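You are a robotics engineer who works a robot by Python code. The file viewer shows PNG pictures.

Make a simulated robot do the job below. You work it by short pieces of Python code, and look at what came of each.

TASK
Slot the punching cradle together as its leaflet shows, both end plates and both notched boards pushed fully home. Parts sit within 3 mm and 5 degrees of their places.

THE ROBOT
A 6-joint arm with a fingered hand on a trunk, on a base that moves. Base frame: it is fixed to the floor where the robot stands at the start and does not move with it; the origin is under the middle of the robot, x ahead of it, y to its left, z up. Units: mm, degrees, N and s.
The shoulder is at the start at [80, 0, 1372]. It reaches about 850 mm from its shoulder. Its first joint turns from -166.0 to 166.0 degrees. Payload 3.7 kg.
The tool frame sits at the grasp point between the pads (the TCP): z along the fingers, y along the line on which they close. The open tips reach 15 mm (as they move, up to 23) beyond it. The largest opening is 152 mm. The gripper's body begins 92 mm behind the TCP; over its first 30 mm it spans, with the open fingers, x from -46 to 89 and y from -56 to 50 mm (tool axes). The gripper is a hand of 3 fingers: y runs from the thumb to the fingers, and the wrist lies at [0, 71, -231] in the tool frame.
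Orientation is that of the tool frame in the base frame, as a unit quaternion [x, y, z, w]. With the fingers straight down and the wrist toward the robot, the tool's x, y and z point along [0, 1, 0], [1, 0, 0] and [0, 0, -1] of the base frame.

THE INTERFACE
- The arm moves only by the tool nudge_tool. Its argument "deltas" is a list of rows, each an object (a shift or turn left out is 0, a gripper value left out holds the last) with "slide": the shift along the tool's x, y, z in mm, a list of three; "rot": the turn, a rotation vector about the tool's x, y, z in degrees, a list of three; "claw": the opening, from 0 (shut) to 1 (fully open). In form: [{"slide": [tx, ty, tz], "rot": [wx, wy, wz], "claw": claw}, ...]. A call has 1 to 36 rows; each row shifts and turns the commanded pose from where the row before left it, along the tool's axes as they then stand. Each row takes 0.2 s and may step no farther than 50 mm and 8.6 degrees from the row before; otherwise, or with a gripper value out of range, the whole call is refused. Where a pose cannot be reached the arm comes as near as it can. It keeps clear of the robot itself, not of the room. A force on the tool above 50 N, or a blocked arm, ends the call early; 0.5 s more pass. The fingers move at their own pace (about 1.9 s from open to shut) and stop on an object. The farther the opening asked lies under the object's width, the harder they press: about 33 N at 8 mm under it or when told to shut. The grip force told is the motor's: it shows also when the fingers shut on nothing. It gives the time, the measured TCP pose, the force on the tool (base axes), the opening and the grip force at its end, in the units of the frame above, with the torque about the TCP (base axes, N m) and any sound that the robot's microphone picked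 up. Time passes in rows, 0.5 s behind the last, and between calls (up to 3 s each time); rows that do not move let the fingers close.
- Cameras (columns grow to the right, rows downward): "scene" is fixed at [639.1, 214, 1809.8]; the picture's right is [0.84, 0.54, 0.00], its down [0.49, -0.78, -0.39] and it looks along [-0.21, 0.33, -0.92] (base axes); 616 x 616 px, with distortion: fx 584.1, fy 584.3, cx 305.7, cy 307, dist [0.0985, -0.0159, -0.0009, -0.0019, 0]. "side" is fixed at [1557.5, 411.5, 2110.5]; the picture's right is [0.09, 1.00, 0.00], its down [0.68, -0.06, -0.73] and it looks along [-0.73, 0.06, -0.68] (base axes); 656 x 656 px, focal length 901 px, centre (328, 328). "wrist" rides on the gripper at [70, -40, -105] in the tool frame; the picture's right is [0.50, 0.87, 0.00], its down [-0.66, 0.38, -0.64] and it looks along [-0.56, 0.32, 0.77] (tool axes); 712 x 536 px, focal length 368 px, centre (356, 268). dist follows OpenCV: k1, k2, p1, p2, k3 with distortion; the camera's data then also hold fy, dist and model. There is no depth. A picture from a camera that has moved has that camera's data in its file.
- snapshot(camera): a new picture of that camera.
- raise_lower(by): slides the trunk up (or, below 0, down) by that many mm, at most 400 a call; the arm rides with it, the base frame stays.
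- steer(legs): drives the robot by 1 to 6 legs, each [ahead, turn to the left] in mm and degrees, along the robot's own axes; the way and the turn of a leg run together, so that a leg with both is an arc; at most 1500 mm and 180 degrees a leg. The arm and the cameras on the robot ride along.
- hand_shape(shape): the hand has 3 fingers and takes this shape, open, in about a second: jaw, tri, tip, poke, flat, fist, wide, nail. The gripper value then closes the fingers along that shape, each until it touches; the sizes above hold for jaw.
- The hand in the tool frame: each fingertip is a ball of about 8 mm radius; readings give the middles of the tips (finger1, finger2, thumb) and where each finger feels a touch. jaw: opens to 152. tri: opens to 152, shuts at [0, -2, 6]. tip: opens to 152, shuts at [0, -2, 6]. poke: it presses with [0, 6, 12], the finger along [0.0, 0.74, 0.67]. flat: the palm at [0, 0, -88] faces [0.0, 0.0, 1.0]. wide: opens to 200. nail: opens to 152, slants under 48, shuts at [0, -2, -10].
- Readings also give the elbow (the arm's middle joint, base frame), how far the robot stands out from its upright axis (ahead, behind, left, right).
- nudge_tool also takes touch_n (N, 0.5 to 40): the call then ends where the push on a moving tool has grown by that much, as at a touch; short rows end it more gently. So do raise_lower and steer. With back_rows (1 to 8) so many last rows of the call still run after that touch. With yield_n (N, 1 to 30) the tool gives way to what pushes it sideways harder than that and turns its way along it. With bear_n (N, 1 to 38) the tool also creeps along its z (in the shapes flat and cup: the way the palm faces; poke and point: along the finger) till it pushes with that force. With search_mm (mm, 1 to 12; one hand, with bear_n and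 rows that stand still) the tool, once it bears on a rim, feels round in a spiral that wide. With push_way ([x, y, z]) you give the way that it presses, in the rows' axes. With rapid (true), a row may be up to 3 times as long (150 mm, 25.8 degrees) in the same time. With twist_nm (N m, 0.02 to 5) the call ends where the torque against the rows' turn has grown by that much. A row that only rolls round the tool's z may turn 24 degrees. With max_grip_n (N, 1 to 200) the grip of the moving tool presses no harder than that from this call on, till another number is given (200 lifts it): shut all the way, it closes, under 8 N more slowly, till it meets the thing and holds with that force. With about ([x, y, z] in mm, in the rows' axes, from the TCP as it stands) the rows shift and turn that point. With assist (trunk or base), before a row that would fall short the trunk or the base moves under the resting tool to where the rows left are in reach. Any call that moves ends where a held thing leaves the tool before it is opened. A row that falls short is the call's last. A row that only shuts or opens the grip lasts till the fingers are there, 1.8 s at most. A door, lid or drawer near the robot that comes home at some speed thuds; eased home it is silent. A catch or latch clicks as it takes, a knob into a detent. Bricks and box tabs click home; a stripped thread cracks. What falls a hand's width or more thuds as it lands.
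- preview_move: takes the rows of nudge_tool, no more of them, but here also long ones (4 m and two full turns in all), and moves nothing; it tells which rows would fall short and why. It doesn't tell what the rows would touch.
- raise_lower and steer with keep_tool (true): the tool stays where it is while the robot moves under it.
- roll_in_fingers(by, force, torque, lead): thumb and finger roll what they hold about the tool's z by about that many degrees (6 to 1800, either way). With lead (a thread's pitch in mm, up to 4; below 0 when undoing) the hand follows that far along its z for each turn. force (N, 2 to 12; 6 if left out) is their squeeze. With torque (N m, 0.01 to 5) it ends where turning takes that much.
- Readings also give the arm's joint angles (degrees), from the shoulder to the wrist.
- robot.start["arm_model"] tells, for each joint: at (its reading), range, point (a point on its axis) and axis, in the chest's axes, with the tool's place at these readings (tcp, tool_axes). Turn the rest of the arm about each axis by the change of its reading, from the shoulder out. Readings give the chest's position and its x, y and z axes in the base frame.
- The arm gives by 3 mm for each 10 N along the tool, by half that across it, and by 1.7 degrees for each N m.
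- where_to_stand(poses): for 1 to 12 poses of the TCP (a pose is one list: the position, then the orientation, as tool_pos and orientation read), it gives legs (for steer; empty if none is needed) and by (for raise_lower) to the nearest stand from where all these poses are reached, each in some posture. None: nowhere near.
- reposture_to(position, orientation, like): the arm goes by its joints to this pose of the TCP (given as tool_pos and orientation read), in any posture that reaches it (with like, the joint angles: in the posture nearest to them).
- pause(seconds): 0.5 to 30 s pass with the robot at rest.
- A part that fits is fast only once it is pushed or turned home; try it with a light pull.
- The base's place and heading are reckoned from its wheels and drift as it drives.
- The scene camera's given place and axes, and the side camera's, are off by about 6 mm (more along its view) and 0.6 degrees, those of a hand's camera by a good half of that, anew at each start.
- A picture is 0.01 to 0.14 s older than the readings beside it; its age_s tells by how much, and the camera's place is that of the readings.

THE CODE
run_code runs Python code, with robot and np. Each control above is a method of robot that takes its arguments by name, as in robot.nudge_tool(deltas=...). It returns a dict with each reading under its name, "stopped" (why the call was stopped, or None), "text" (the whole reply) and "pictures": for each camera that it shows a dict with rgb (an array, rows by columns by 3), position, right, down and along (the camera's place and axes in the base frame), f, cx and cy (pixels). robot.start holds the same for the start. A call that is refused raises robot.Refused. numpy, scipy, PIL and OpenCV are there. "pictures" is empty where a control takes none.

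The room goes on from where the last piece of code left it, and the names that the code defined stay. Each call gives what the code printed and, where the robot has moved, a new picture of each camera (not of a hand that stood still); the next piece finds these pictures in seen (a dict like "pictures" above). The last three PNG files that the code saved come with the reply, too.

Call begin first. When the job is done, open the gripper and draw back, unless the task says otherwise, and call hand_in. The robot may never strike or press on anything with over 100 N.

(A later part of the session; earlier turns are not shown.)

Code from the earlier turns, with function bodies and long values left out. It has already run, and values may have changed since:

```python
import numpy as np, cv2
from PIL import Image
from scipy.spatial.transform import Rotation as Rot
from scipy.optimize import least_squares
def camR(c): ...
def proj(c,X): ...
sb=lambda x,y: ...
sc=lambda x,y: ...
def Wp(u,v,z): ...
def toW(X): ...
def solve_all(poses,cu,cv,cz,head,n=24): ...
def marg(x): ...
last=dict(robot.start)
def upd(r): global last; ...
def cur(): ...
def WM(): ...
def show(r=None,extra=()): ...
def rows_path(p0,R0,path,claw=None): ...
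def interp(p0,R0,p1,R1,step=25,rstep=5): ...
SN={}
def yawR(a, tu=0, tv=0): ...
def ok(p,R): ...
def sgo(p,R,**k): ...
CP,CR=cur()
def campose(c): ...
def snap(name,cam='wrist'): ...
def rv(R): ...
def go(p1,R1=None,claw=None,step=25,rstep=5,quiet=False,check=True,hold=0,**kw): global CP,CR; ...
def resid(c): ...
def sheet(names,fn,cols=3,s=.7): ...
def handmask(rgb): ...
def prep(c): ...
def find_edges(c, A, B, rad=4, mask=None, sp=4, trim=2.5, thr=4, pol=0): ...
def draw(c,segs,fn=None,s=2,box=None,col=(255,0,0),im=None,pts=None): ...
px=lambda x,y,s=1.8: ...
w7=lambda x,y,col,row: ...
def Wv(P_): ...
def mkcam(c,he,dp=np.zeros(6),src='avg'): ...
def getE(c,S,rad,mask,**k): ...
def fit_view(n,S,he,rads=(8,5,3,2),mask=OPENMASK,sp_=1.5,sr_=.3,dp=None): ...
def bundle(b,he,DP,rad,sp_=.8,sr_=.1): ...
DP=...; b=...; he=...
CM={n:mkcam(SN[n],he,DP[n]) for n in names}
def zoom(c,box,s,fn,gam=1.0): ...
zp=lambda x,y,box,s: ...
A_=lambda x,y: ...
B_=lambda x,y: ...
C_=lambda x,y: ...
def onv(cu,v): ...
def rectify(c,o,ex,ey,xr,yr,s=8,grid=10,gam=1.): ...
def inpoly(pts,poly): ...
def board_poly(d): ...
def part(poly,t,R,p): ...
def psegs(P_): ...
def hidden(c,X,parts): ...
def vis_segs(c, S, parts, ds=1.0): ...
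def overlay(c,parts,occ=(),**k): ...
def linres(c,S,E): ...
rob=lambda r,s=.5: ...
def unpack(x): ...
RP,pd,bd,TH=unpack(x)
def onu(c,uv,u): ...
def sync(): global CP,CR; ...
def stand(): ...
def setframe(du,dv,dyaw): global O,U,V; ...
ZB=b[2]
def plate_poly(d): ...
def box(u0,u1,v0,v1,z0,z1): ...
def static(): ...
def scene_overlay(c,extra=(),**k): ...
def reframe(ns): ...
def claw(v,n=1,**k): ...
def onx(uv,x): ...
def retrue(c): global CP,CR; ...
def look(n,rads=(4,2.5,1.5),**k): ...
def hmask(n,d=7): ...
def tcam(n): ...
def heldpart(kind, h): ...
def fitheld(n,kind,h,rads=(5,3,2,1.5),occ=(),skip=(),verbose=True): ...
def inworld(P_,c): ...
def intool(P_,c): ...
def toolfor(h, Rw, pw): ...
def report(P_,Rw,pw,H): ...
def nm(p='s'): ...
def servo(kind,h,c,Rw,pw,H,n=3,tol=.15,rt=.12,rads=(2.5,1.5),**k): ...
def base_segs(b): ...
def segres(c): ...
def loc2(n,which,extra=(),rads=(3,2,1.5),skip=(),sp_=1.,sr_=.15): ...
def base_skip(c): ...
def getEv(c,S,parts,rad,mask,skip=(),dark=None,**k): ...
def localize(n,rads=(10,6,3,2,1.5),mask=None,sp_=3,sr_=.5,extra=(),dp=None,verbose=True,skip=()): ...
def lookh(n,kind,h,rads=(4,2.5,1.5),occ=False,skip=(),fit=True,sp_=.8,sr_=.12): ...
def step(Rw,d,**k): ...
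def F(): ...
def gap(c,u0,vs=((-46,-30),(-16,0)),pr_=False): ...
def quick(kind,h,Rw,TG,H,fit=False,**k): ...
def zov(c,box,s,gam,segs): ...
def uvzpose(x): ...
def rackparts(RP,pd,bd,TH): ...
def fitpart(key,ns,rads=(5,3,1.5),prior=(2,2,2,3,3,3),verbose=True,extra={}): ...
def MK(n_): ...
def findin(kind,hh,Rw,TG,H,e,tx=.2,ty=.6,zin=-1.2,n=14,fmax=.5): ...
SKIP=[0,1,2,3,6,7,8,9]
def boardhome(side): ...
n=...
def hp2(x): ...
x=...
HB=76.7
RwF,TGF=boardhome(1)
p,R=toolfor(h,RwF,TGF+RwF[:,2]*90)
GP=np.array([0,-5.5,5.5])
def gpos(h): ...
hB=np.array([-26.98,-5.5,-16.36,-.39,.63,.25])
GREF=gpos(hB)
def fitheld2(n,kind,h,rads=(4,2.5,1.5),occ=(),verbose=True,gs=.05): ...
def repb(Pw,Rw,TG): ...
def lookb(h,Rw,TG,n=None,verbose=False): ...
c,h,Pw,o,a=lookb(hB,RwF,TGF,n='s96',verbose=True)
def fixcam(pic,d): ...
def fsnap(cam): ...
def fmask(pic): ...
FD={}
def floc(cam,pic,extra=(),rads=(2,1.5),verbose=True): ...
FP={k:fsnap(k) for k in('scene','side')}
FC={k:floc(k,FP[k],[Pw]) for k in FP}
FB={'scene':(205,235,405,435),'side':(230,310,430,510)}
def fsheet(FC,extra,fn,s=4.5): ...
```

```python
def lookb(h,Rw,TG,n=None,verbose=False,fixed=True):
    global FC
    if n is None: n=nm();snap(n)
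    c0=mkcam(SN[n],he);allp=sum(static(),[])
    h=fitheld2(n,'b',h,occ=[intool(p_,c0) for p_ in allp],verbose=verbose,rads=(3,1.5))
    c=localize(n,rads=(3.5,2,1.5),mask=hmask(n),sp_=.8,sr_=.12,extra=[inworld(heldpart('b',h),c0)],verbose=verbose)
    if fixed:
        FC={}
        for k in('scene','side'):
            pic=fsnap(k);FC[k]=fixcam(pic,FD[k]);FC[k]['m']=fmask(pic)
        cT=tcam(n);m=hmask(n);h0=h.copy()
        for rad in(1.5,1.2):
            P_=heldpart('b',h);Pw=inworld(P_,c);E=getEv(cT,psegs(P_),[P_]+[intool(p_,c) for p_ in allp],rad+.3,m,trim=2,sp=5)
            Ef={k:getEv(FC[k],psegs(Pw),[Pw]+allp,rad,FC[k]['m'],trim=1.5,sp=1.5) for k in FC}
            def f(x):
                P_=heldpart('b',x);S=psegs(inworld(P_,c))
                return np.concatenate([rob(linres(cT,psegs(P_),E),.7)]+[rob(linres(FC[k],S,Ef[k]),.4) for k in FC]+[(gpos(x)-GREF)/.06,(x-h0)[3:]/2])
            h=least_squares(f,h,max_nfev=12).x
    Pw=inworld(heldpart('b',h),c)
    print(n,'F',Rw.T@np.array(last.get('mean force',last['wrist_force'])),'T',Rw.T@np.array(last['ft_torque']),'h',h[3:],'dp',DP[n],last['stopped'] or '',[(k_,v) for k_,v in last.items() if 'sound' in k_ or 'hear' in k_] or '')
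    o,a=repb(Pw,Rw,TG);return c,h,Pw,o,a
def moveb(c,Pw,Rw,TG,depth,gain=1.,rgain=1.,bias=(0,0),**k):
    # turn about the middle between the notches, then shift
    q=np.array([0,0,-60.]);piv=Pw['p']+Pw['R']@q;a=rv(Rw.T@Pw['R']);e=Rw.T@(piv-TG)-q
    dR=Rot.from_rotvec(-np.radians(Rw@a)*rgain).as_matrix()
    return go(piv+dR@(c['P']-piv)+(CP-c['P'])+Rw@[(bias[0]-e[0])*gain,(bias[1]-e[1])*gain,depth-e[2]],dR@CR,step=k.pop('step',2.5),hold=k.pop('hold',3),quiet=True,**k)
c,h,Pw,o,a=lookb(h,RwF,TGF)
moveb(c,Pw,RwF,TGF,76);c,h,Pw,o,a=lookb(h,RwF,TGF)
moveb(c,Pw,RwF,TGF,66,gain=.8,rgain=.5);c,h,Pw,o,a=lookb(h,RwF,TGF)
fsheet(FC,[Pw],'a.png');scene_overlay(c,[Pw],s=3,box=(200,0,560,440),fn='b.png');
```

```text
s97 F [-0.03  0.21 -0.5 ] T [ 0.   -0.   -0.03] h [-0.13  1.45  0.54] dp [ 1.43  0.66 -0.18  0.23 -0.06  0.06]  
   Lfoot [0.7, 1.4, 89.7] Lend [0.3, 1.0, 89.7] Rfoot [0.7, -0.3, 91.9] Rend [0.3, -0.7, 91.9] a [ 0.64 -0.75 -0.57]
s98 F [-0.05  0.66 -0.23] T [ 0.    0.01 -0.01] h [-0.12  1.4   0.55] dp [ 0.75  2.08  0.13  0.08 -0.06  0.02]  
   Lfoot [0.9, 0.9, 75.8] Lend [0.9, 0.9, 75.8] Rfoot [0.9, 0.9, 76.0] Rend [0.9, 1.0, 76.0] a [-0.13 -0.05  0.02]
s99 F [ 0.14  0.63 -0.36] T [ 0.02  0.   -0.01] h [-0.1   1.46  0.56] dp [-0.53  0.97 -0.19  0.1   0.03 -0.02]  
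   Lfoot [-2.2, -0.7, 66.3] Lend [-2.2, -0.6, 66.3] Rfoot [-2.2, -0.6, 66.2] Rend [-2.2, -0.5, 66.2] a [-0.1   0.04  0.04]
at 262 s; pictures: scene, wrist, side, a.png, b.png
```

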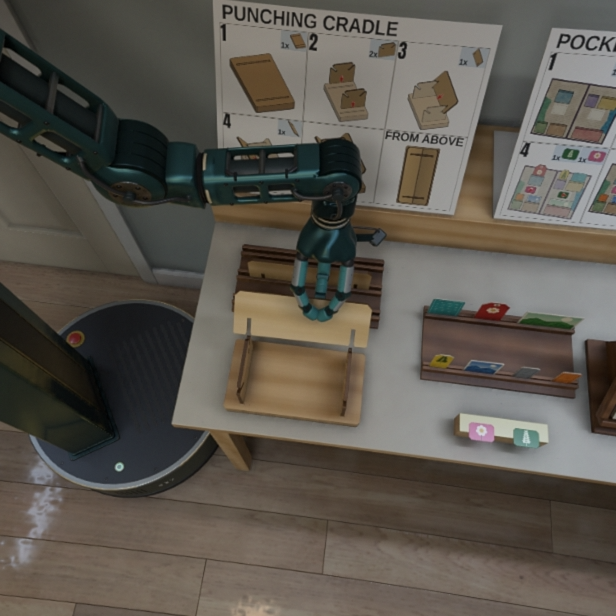

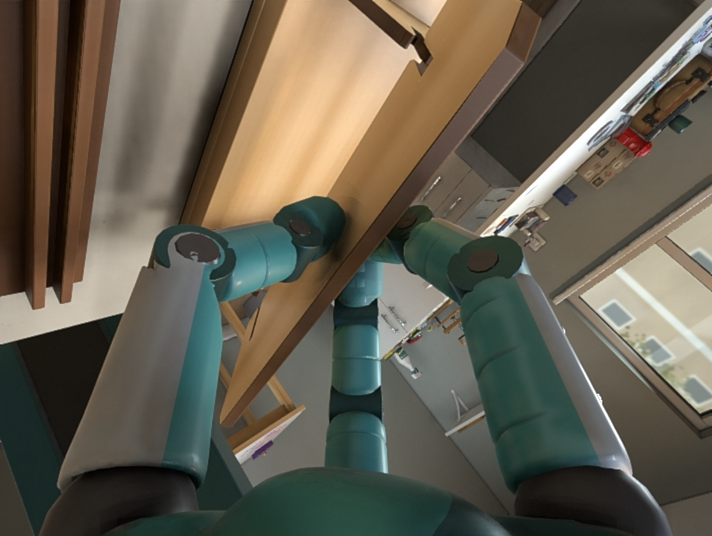

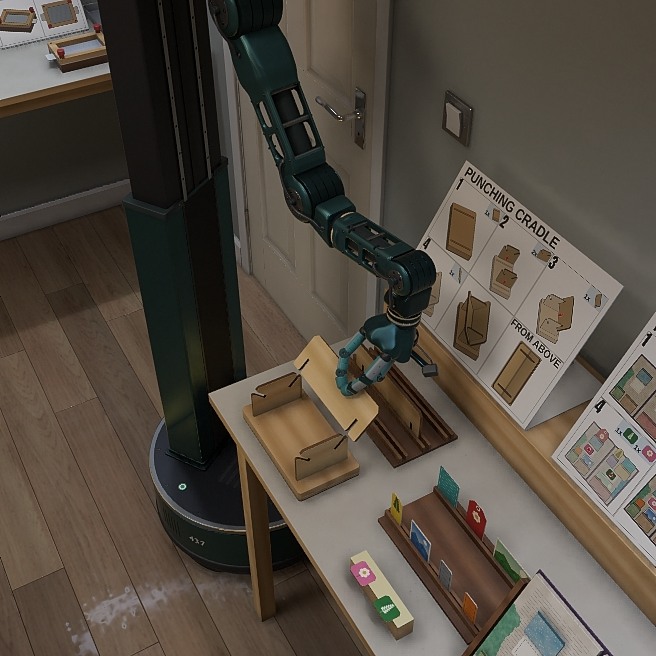

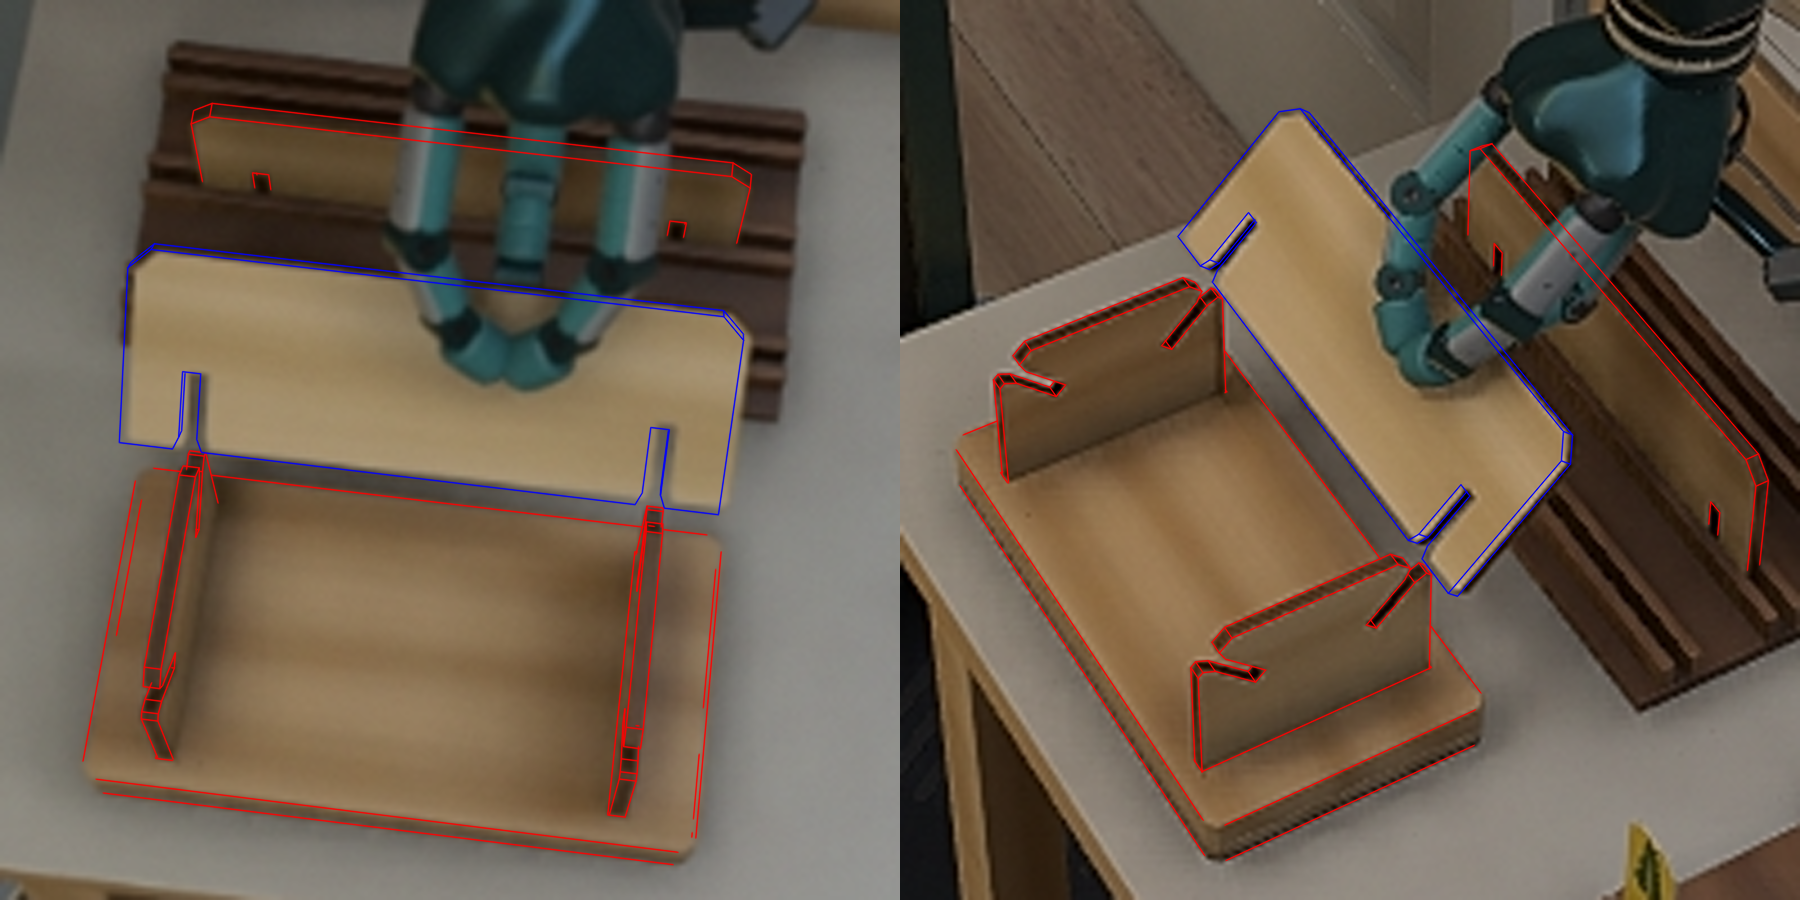

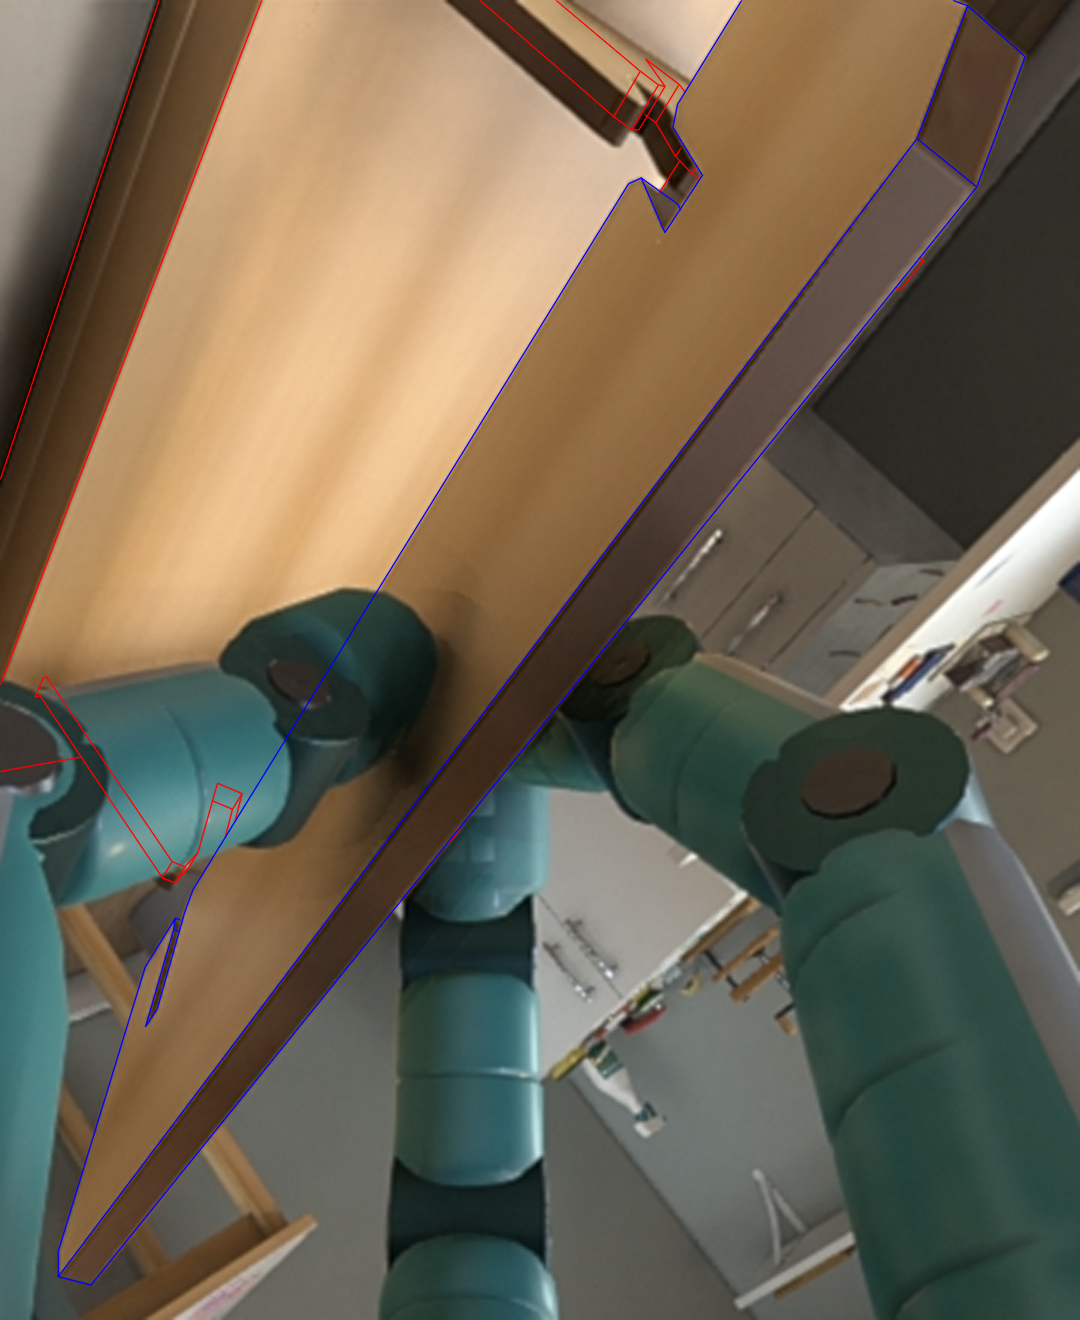

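```python
DP0=np.array([1.2,1.2,0,.1,0,0.])
def locbest(n,extra,verbose=False):
    best=None
    for d0 in(DP0,DP0+[1.5,0,0,0,0,0],DP0-[1.5,0,0,0,0,0]):
        c=localize(n,rads=(6,3.5,2,1.5),mask=hmask(n),sp_=1.2,sr_=.12,extra=extra,verbose=False,dp=d0.copy())
        r=linres(c,c['S'],c['E']);sc_=(abs(r)<.5).sum()
        if best is None or sc_>best[0]: best=(sc_,c,DP[n].copy(),len(r))
    CM[n]=best[1];DP[n]=best[2];best[1]['score']=(int(best[0]),best[3]);return best[1]
def lookb(h,Rw,TG,n=None,verbose=False,fixed=True):
    global FC
    if n is None: n=nm();snap(n)
    c0=mkcam(SN[n],he,DP0);allp=sum(static(),[])
    h=fitheld2(n,'b',h,occ=[intool(p_,c0) for p_ in allp],verbose=verbose,rads=(3,1.5))
    c=locbest(n,[inworld(heldpart('b',h),c0)])
    if fixed:
        FC={}
        for k in('scene','side'):
            pic=fsnap(k);FC[k]=fixcam(pic,FD[k]);FC[k]['m']=fmask(pic)
    Pw=inworld(heldpart('b',h),c)
    print(n,'F',Rw.T@np.array(last.get('mean force',last['wrist_force'])),'T',Rw.T@np.array(last['ft_torque']),'h',h[3:],'dp',DP[n],c['score'],last['stopped'] or '',[(k_,v) for k_,v in last.items() if 'sound' in k_ or 'hear' in k_] or '')
    o,a=repb(Pw,Rw,TG);return c,h,Pw,o,a
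c,h,Pw,o,a=lookb(h,RwF,TGF,n='s99')
moveb(c,Pw,RwF,TGF,63,gain=.7,rgain=0);c,h,Pw,o,a=lookb(h,RwF,TGF)
fsheet(FC,[Pw],'a.png');scene_overlay(c,[Pw],s=8,box=(340,0,470,110),fn='b.png');
```

```text
s99 F [ 0.14  0.63 -0.36] T [ 0.02  0.   -0.01] h [-0.13  1.49  0.54] dp [2.52 1.96 0.92 0.07 0.   0.01] (140, 155)  
   Lfoot [0.9, -0.9, 67.6] Lend [0.9, -0.8, 67.6] Rfoot [0.9, -0.7, 67.7] Rend [0.9, -0.6, 67.7] a [-0.15 -0.02  0.05]
s100 F [-0.09  0.05 -0.25] T [-0.01 -0.02  0.01] h [-0.12  1.46  0.55] dp [1.65 3.29 1.19 0.06 0.06 0.02] (143, 163)  
   Lfoot [-0.4, -0.6, 63.4] Lend [-0.4, -0.5, 63.4] Rfoot [-0.4, -0.5, 63.4] Rend [-0.4, -0.3, 63.4] a [-0.25 -0.02  0.04]
at 263 s; pictures: scene, wrist, side, a.png, b.png
```

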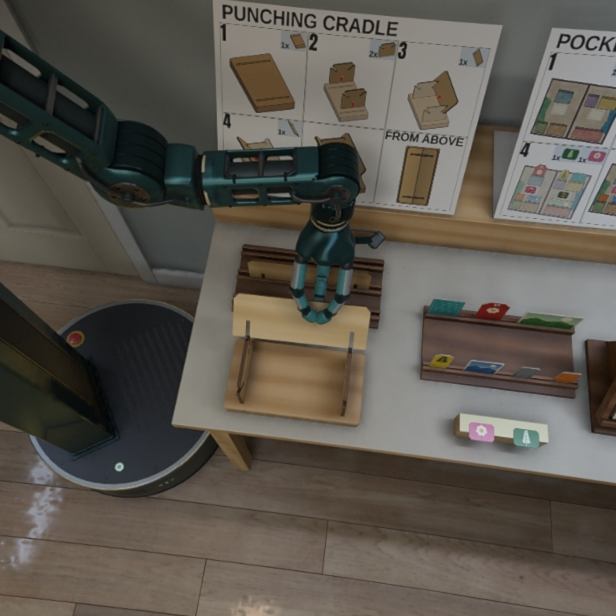

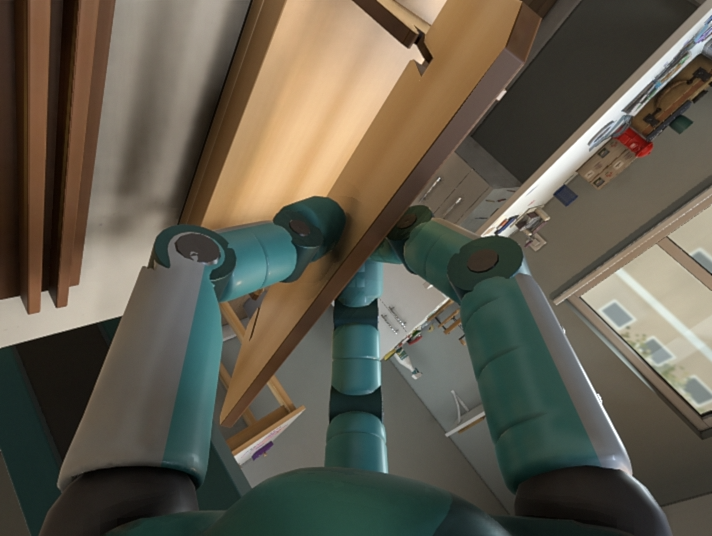

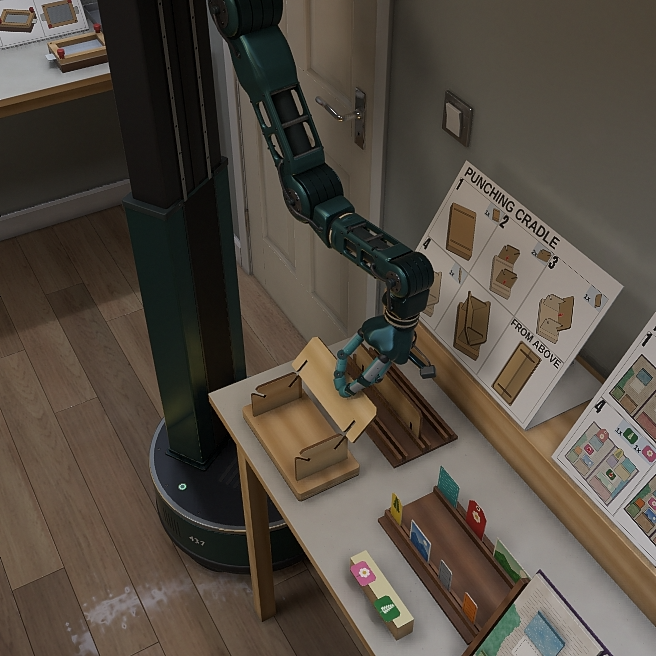

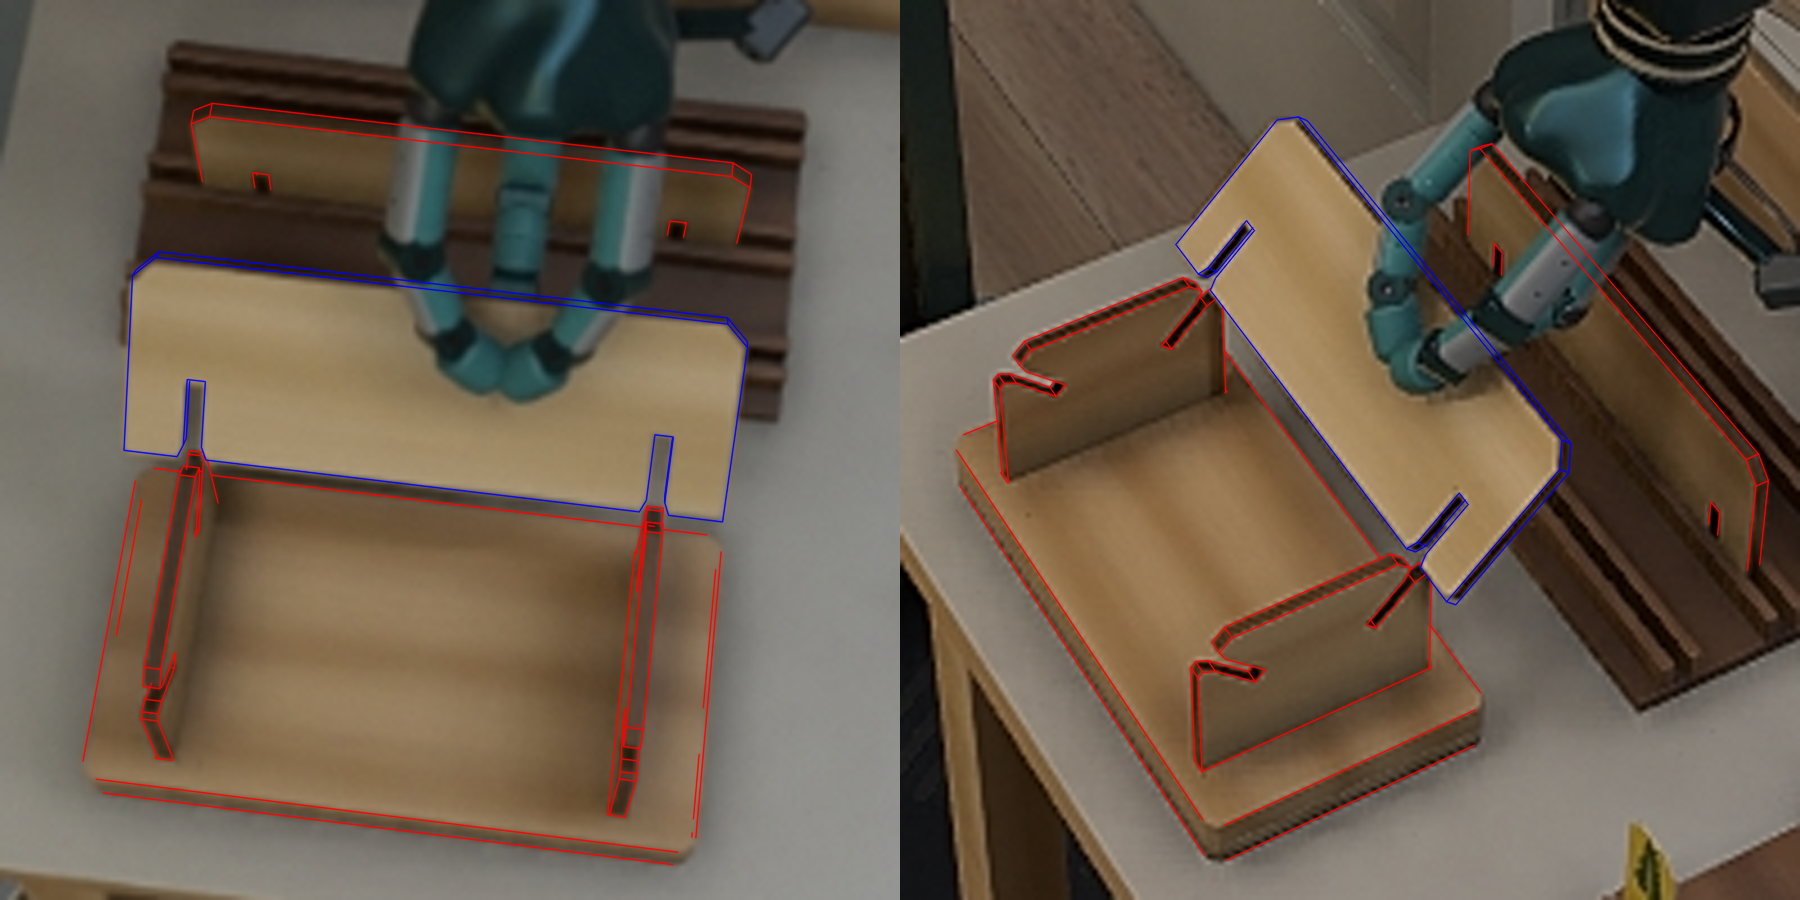

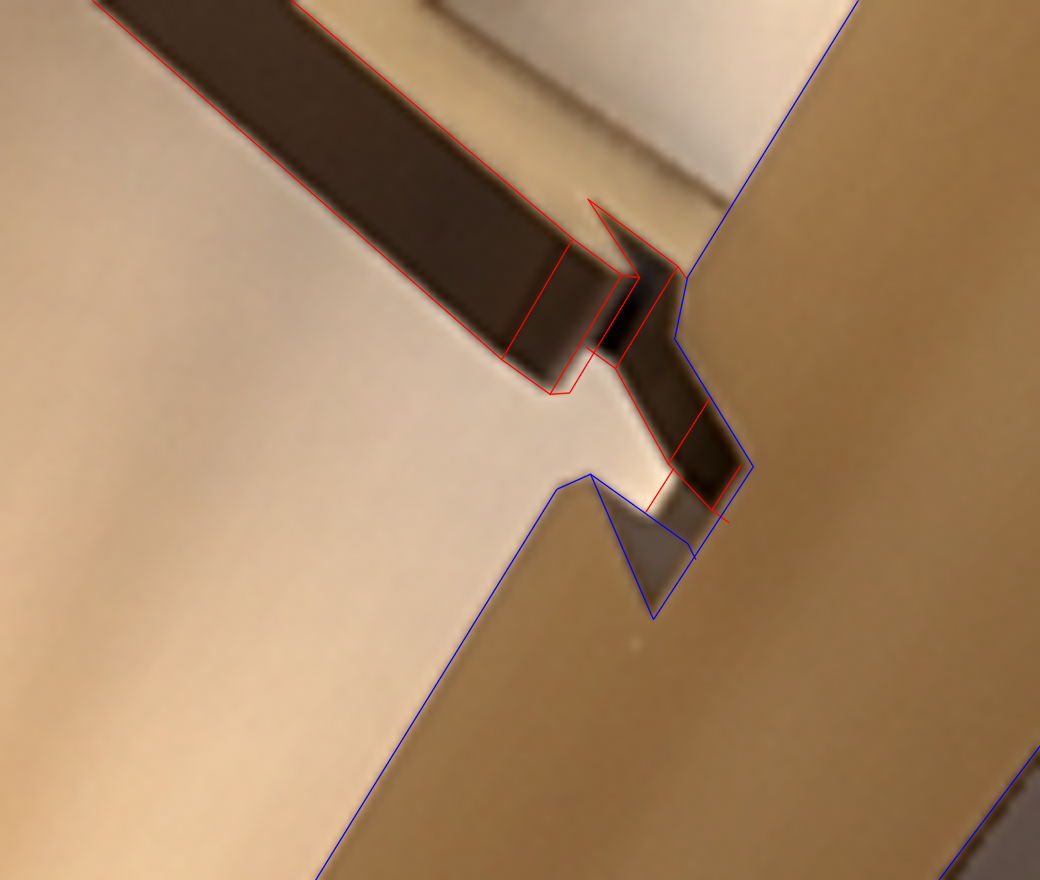

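```python
DP0=np.array([1.7,2,.7,.1,0,0.])
def depth(o): return (o['Lend'][2]+o['Rend'][2])/2
def Fb(Rw): return Rw.T@(np.array(last.get('mean force',last['wrist_force']))+[0,0,.55])
def feed(Rw,TG,to,stp,flim=2.5,gain=.5,nmax=20):
    global c,h,Pw,o,a
    for i in range(nmax):
        e=(o['Lend']+o['Rend']+o['Lfoot']+o['Rfoot'])/4
        good=c['score'][0]>.6*c['score'][1]
        step(Rw,[np.clip(-e[0]*gain,-.5,.5)*good,np.clip(-e[1]*gain,-.5,.5)*good,-stp],step=1.2)
        c,h,Pw,o,a=lookb(h,Rw,TG)
        if np.linalg.norm(Fb(Rw))>flim or depth(o)<to or last['stopped']: break
feed(RwF,TGF,37,4.5)
fsheet(FC,[Pw],'a.png');scene_overlay(c,[Pw],s=8,box=(340,0,470,110),fn='b.png');
```

```text
s101 F [-0.13  0.4  -0.75] T [-0.   -0.01 -0.04] h [-0.12  1.46  0.55] dp [ 1.17  2.98  0.88  0.14 -0.04  0.03] (150, 167)  
   Lfoot [-0.6, -0.3, 59.0] Lend [-0.6, -0.2, 59.0] Rfoot [-0.6, -0.3, 59.2] Rend [-0.6, -0.2, 59.2] a [-0.11 -0.07 -0.  ]
s102 F [ 0.47 -0.1  -0.54] T [ 0.03  0.03 -0.01] h [-0.12  1.45  0.55] dp [1.81 2.25 1.28 0.05 0.03 0.09] (153, 180)  
   Lfoot [-0.3, 0.1, 52.6] Lend [-0.4, 0.2, 52.6] Rfoot [-0.3, 0.3, 52.8] Rend [-0.4, 0.3, 52.8] a [-0.09 -0.06  0.05]
s103 F [ 0.01  0.34 -0.9 ] T [-0.03 -0.01 -0.02] h [-0.12  1.47  0.55] dp [1.48 2.37 1.79 0.07 0.06 0.05] (156, 188)  
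   Lfoot [0.3, 0.8, 49.9] Lend [0.3, 0.9, 49.9] Rfoot [0.3, 0.9, 50.2] Rend [0.3, 0.9, 50.2] a [-0.17 -0.1   0.03]
s104 F [-0.06  0.63 -0.43] T [ 0.02 -0.05 -0.05] h [-0.12  1.48  0.55] dp [0.66 2.4  0.36 0.1  0.03 0.13] (153, 194)  
   Lfoot [0.3, -0.0, 44.7] Lend [0.2, 0.1, 44.7] Rfoot [0.3, 0.3, 45.3] Rend [0.2, 0.3, 45.3] a [-0.14 -0.21  0.09]
s105 F [ 0.09  0.59 -0.59] T [ 0.04 -0.04 -0.  ] h [-0.12  1.53  0.55] dp [1.65 2.4  0.79 0.18 0.05 0.09] (167, 220)  
   Lfoot [0.6, -0.2, 39.8] Lend [0.5, -0.1, 39.8] Rfoot [0.6, 0.1, 40.5] Rend [0.5, 0.1, 40.5] a [-0.06 -0.21  0.09]
s106 F [ 0.03  0.66 -0.43] T [ 0.04  0.01 -0.03] h [-0.1   1.55  0.58] dp [ 1.35  2.6  -0.33 -0.04  0.03  0.07] (175, 215)  
   Lfoot [0.5, 0.4, 34.0] Lend [0.4, 0.5, 34.0] Rfoot [0.5, 0.3, 34.6] Rend [0.4, 0.4, 34.6] a [-0.23 -0.2  -0.01]
at 272 s; pictures: scene, wrist, side, a.png, b.png
```

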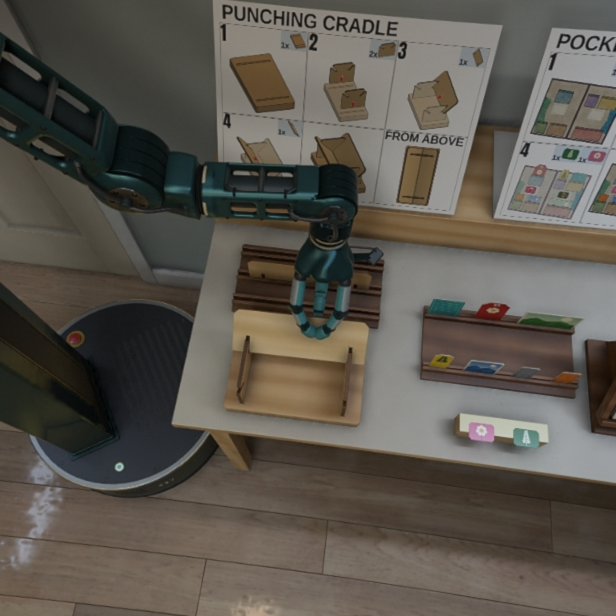

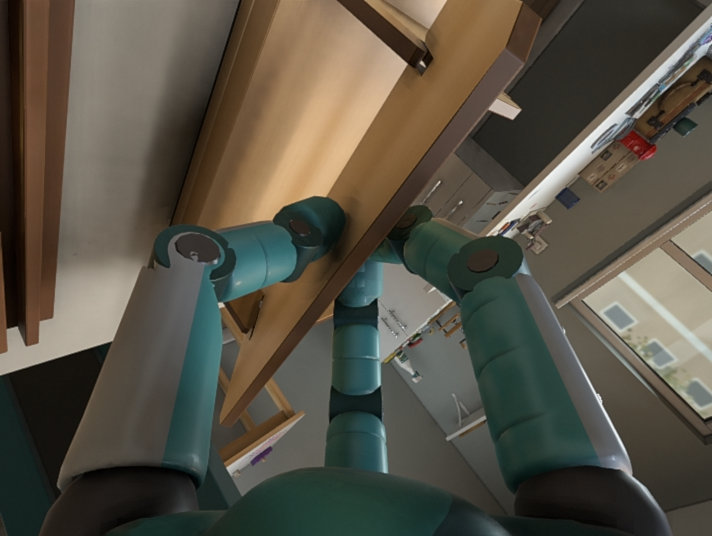

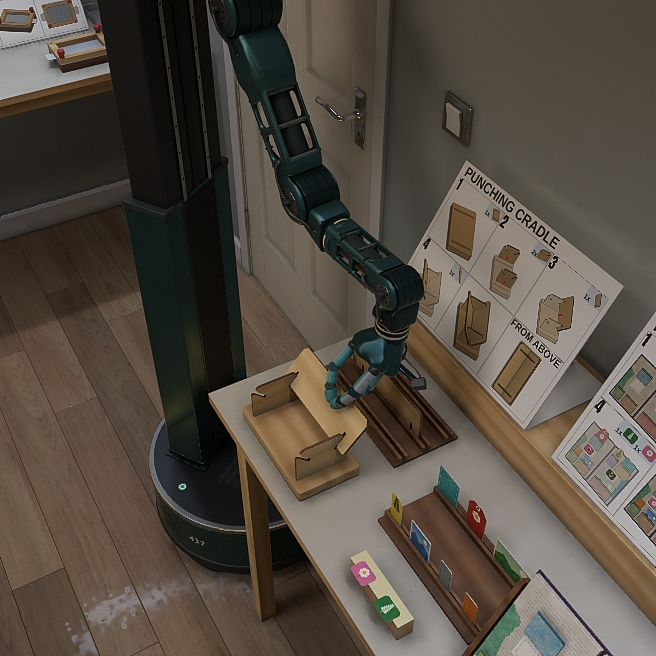

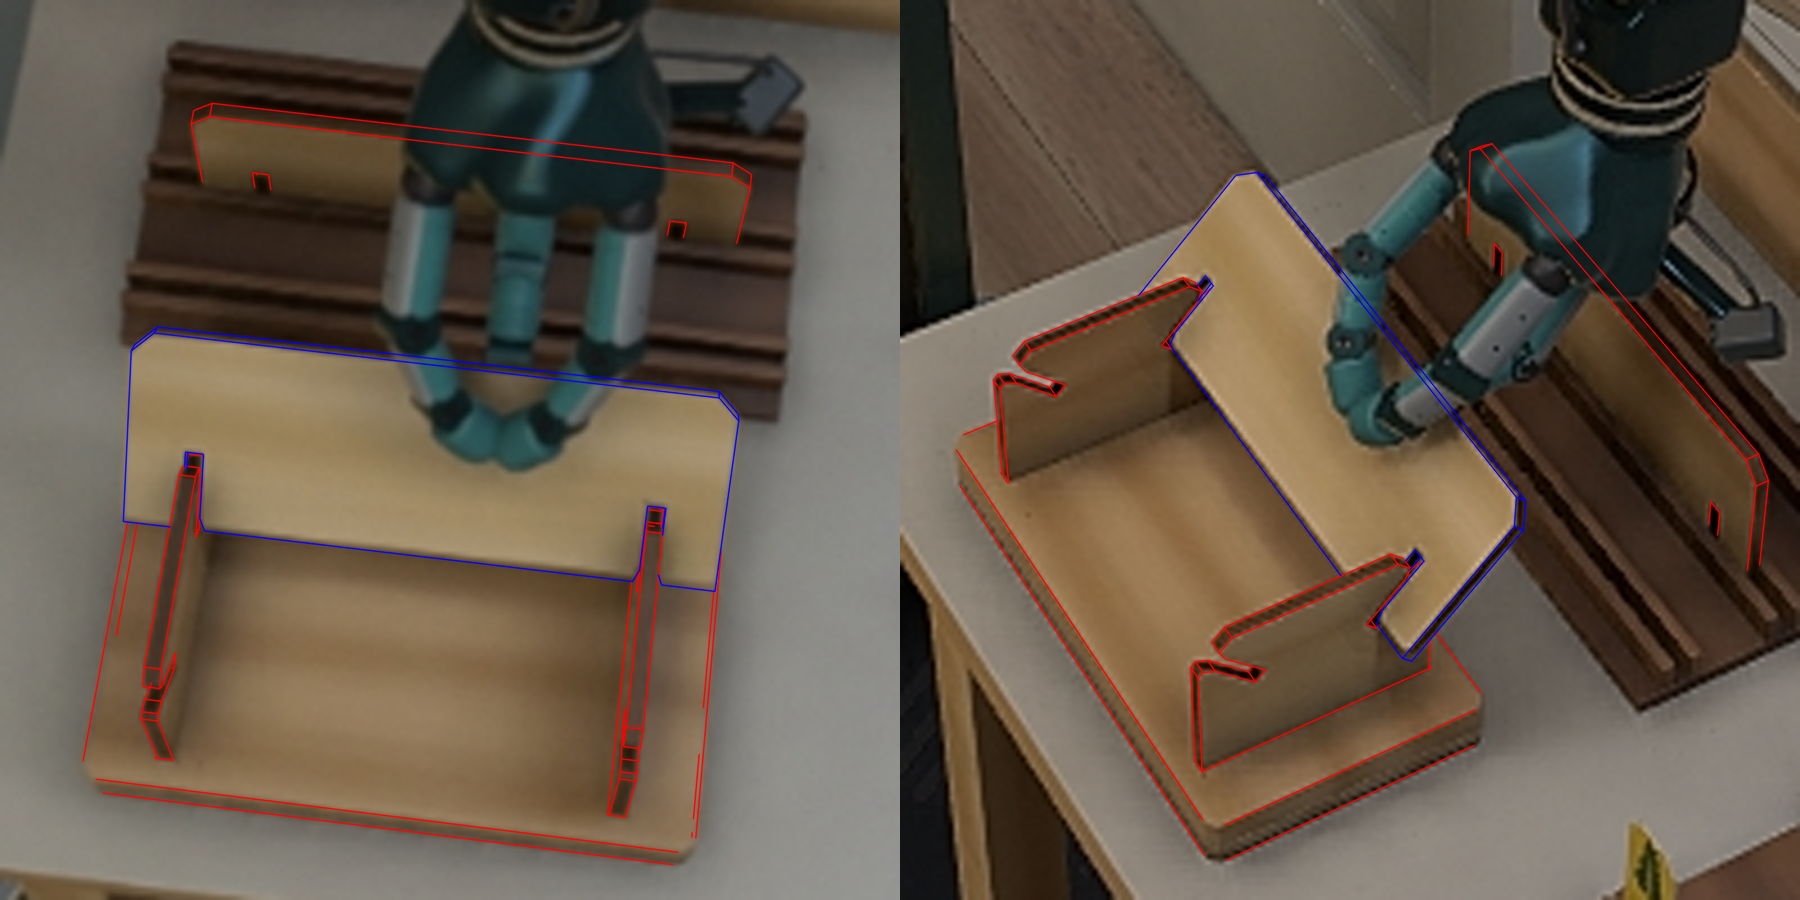

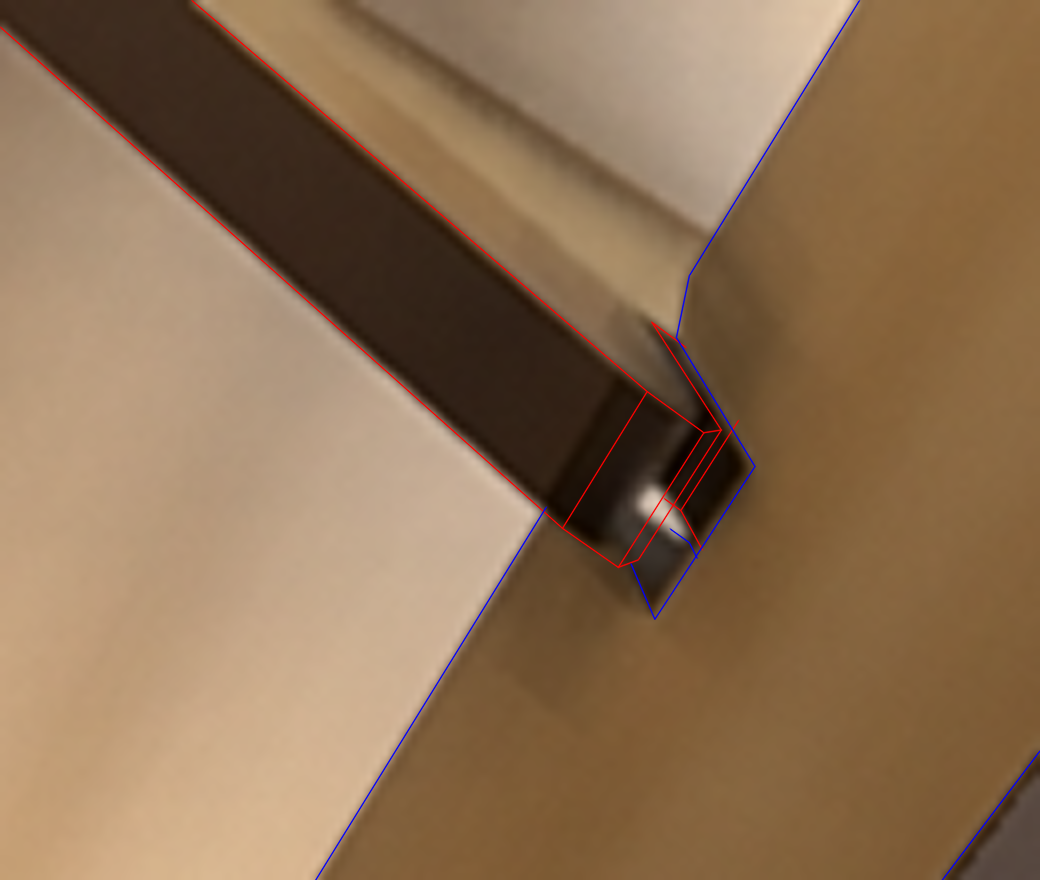

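```python
def feed2(Rw,TG,to,stp,flim=3.,nmax=20):
    global c,h,Pw,o,a
    for i in range(nmax):
        f=Fb(Rw);lat=np.where(np.abs(f[:2])>.6,np.clip(f[:2]*.35,-.5,.5),0)
        step(Rw,[lat[0],lat[1],-stp],step=1.,hold=4)
        c,h,Pw,o,a=lookb(h,Rw,TG)
        if np.linalg.norm(Fb(Rw))>flim or depth(o)<to or last['stopped']: break
step(RwF,[-.3,.3,0],hold=1)
feed2(RwF,TGF,18,2)
fsheet(FC,[Pw],'a.png');scene_overlay(c,[Pw],s=8,box=(340,0,470,110),fn='b.png');
```

```text
s107 F [ 0.23  0.35 -0.38] T [ 0.02  0.02 -0.02] h [-0.11  1.57  0.55] dp [0.47 2.35 0.36 0.08 0.09 0.01] (182, 226)  
   Lfoot [-0.1, 0.7, 32.5] Lend [-0.1, 0.8, 32.5] Rfoot [-0.1, 1.1, 33.0] Rend [-0.1, 1.1, 33.0] a [-0.08 -0.16  0.13]
s108 F [ 0.22  0.22 -0.51] T [-0.01 -0.02  0.02] h [-0.12  1.6   0.55] dp [ 1.56  1.42 -0.51  0.13  0.1  -0.01] (169, 225)  
   Lfoot [-0.2, 1.1, 29.8] Lend [-0.3, 1.1, 29.8] Rfoot [-0.2, 1.4, 30.3] Rend [-0.3, 1.4, 30.3] a [-0.07 -0.2   0.1 ]
s109 F [-0.01  0.45 -0.72] T [ 0.    0.03 -0.02] h [-0.12  1.61  0.54] dp [ 1.68  1.76  0.88  0.11  0.2  -0.11] (196, 236)  
   Lfoot [-0.2, 0.5, 28.7] Lend [-0.2, 0.6, 28.7] Rfoot [-0.2, 0.9, 29.1] Rend [-0.2, 0.9, 29.1] a [-0.08 -0.13  0.12]
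s110 F [ 0.31  0.68 -0.07] T [-0.03 -0.02 -0.02] h [-0.13  1.67  0.5 ] dp [ 2.29  2.4   0.82  0.12  0.07 -0.04] (180, 231)  
   Lfoot [-0.2, 0.8, 26.7] Lend [-0.3, 0.8, 26.7] Rfoot [-0.2, 1.1, 27.5] Rend [-0.3, 1.1, 27.5] a [-0.08 -0.28  0.1 ]
s111 F [ 0.29  0.17 -0.06] T [ 0.03  0.   -0.01] h [-0.2   1.57  0.49] dp [ 1.31  2.74 -0.15  0.21  0.23  0.05] (212, 256)  
   Lfoot [-0.2, 0.6, 24.6] Lend [-0.2, 0.7, 24.6] Rfoot [-0.2, 1.4, 24.8] Rend [-0.2, 1.4, 24.8] a [-0.12 -0.04  0.25]
s112 F [ 0.25  0.51 -0.5 ] T [ 0.01  0.   -0.01] h [-0.13  1.77  0.62] dp [ 2.35  2.17 -0.2   0.14  0.2  -0.02] (176, 241)  
   Lfoot [-0.2, 0.5, 22.0] Lend [-0.4, 0.5, 22.0] Rfoot [-0.2, 0.7, 22.8] Rend [-0.4, 0.7, 22.8] a [-0.08 -0.27  0.08]
s113 F [-0.22  0.41 -0.33] T [ 0.01 -0.   -0.03] h [-0.12  1.73  0.55] dp [ 2.04  1.27 -0.49  0.12  0.26 -0.05] (210, 236)  
   Lfoot [-0.3, 0.3, 20.0] Lend [-0.3, 0.3, 20.0] Rfoot [-0.3, 0.8, 20.3] Rend [-0.3, 0.8, 20.3] a [-0.07 -0.11  0.17]
s114 F [-0.13  0.34 -0.66] T [ 0.04 -0.01 -0.01] h [-0.11  1.7   0.59] dp [ 1.18  1.12 -0.13  0.13  0.12 -0.04] (202, 229)  
   Lfoot [-0.2, 0.7, 18.3] Lend [-0.3, 0.7, 18.3] Rfoot [-0.2, 0.9, 18.7] Rend [-0.3, 0.9, 18.7] a [-0.05 -0.15  0.06]
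s115 F [ 0.15  0.39 -0.71] T [-0.03 -0.02 -0.04] h [-0.13  1.78  0.54] dp [ 1.95  1.89 -1.18  0.12  0.52 -0.06] (190, 239)  
   Lfoot [-0.2, 0.4, 16.2] Lend [-0.2, 0.5, 16.2] Rfoot [-0.2, 1.5, 16.1] Rend [-0.2, 1.6, 16.1] a [-0.11  0.04  0.37]
at 285 s; pictures: scene, wrist, side, a.png, b.png
```

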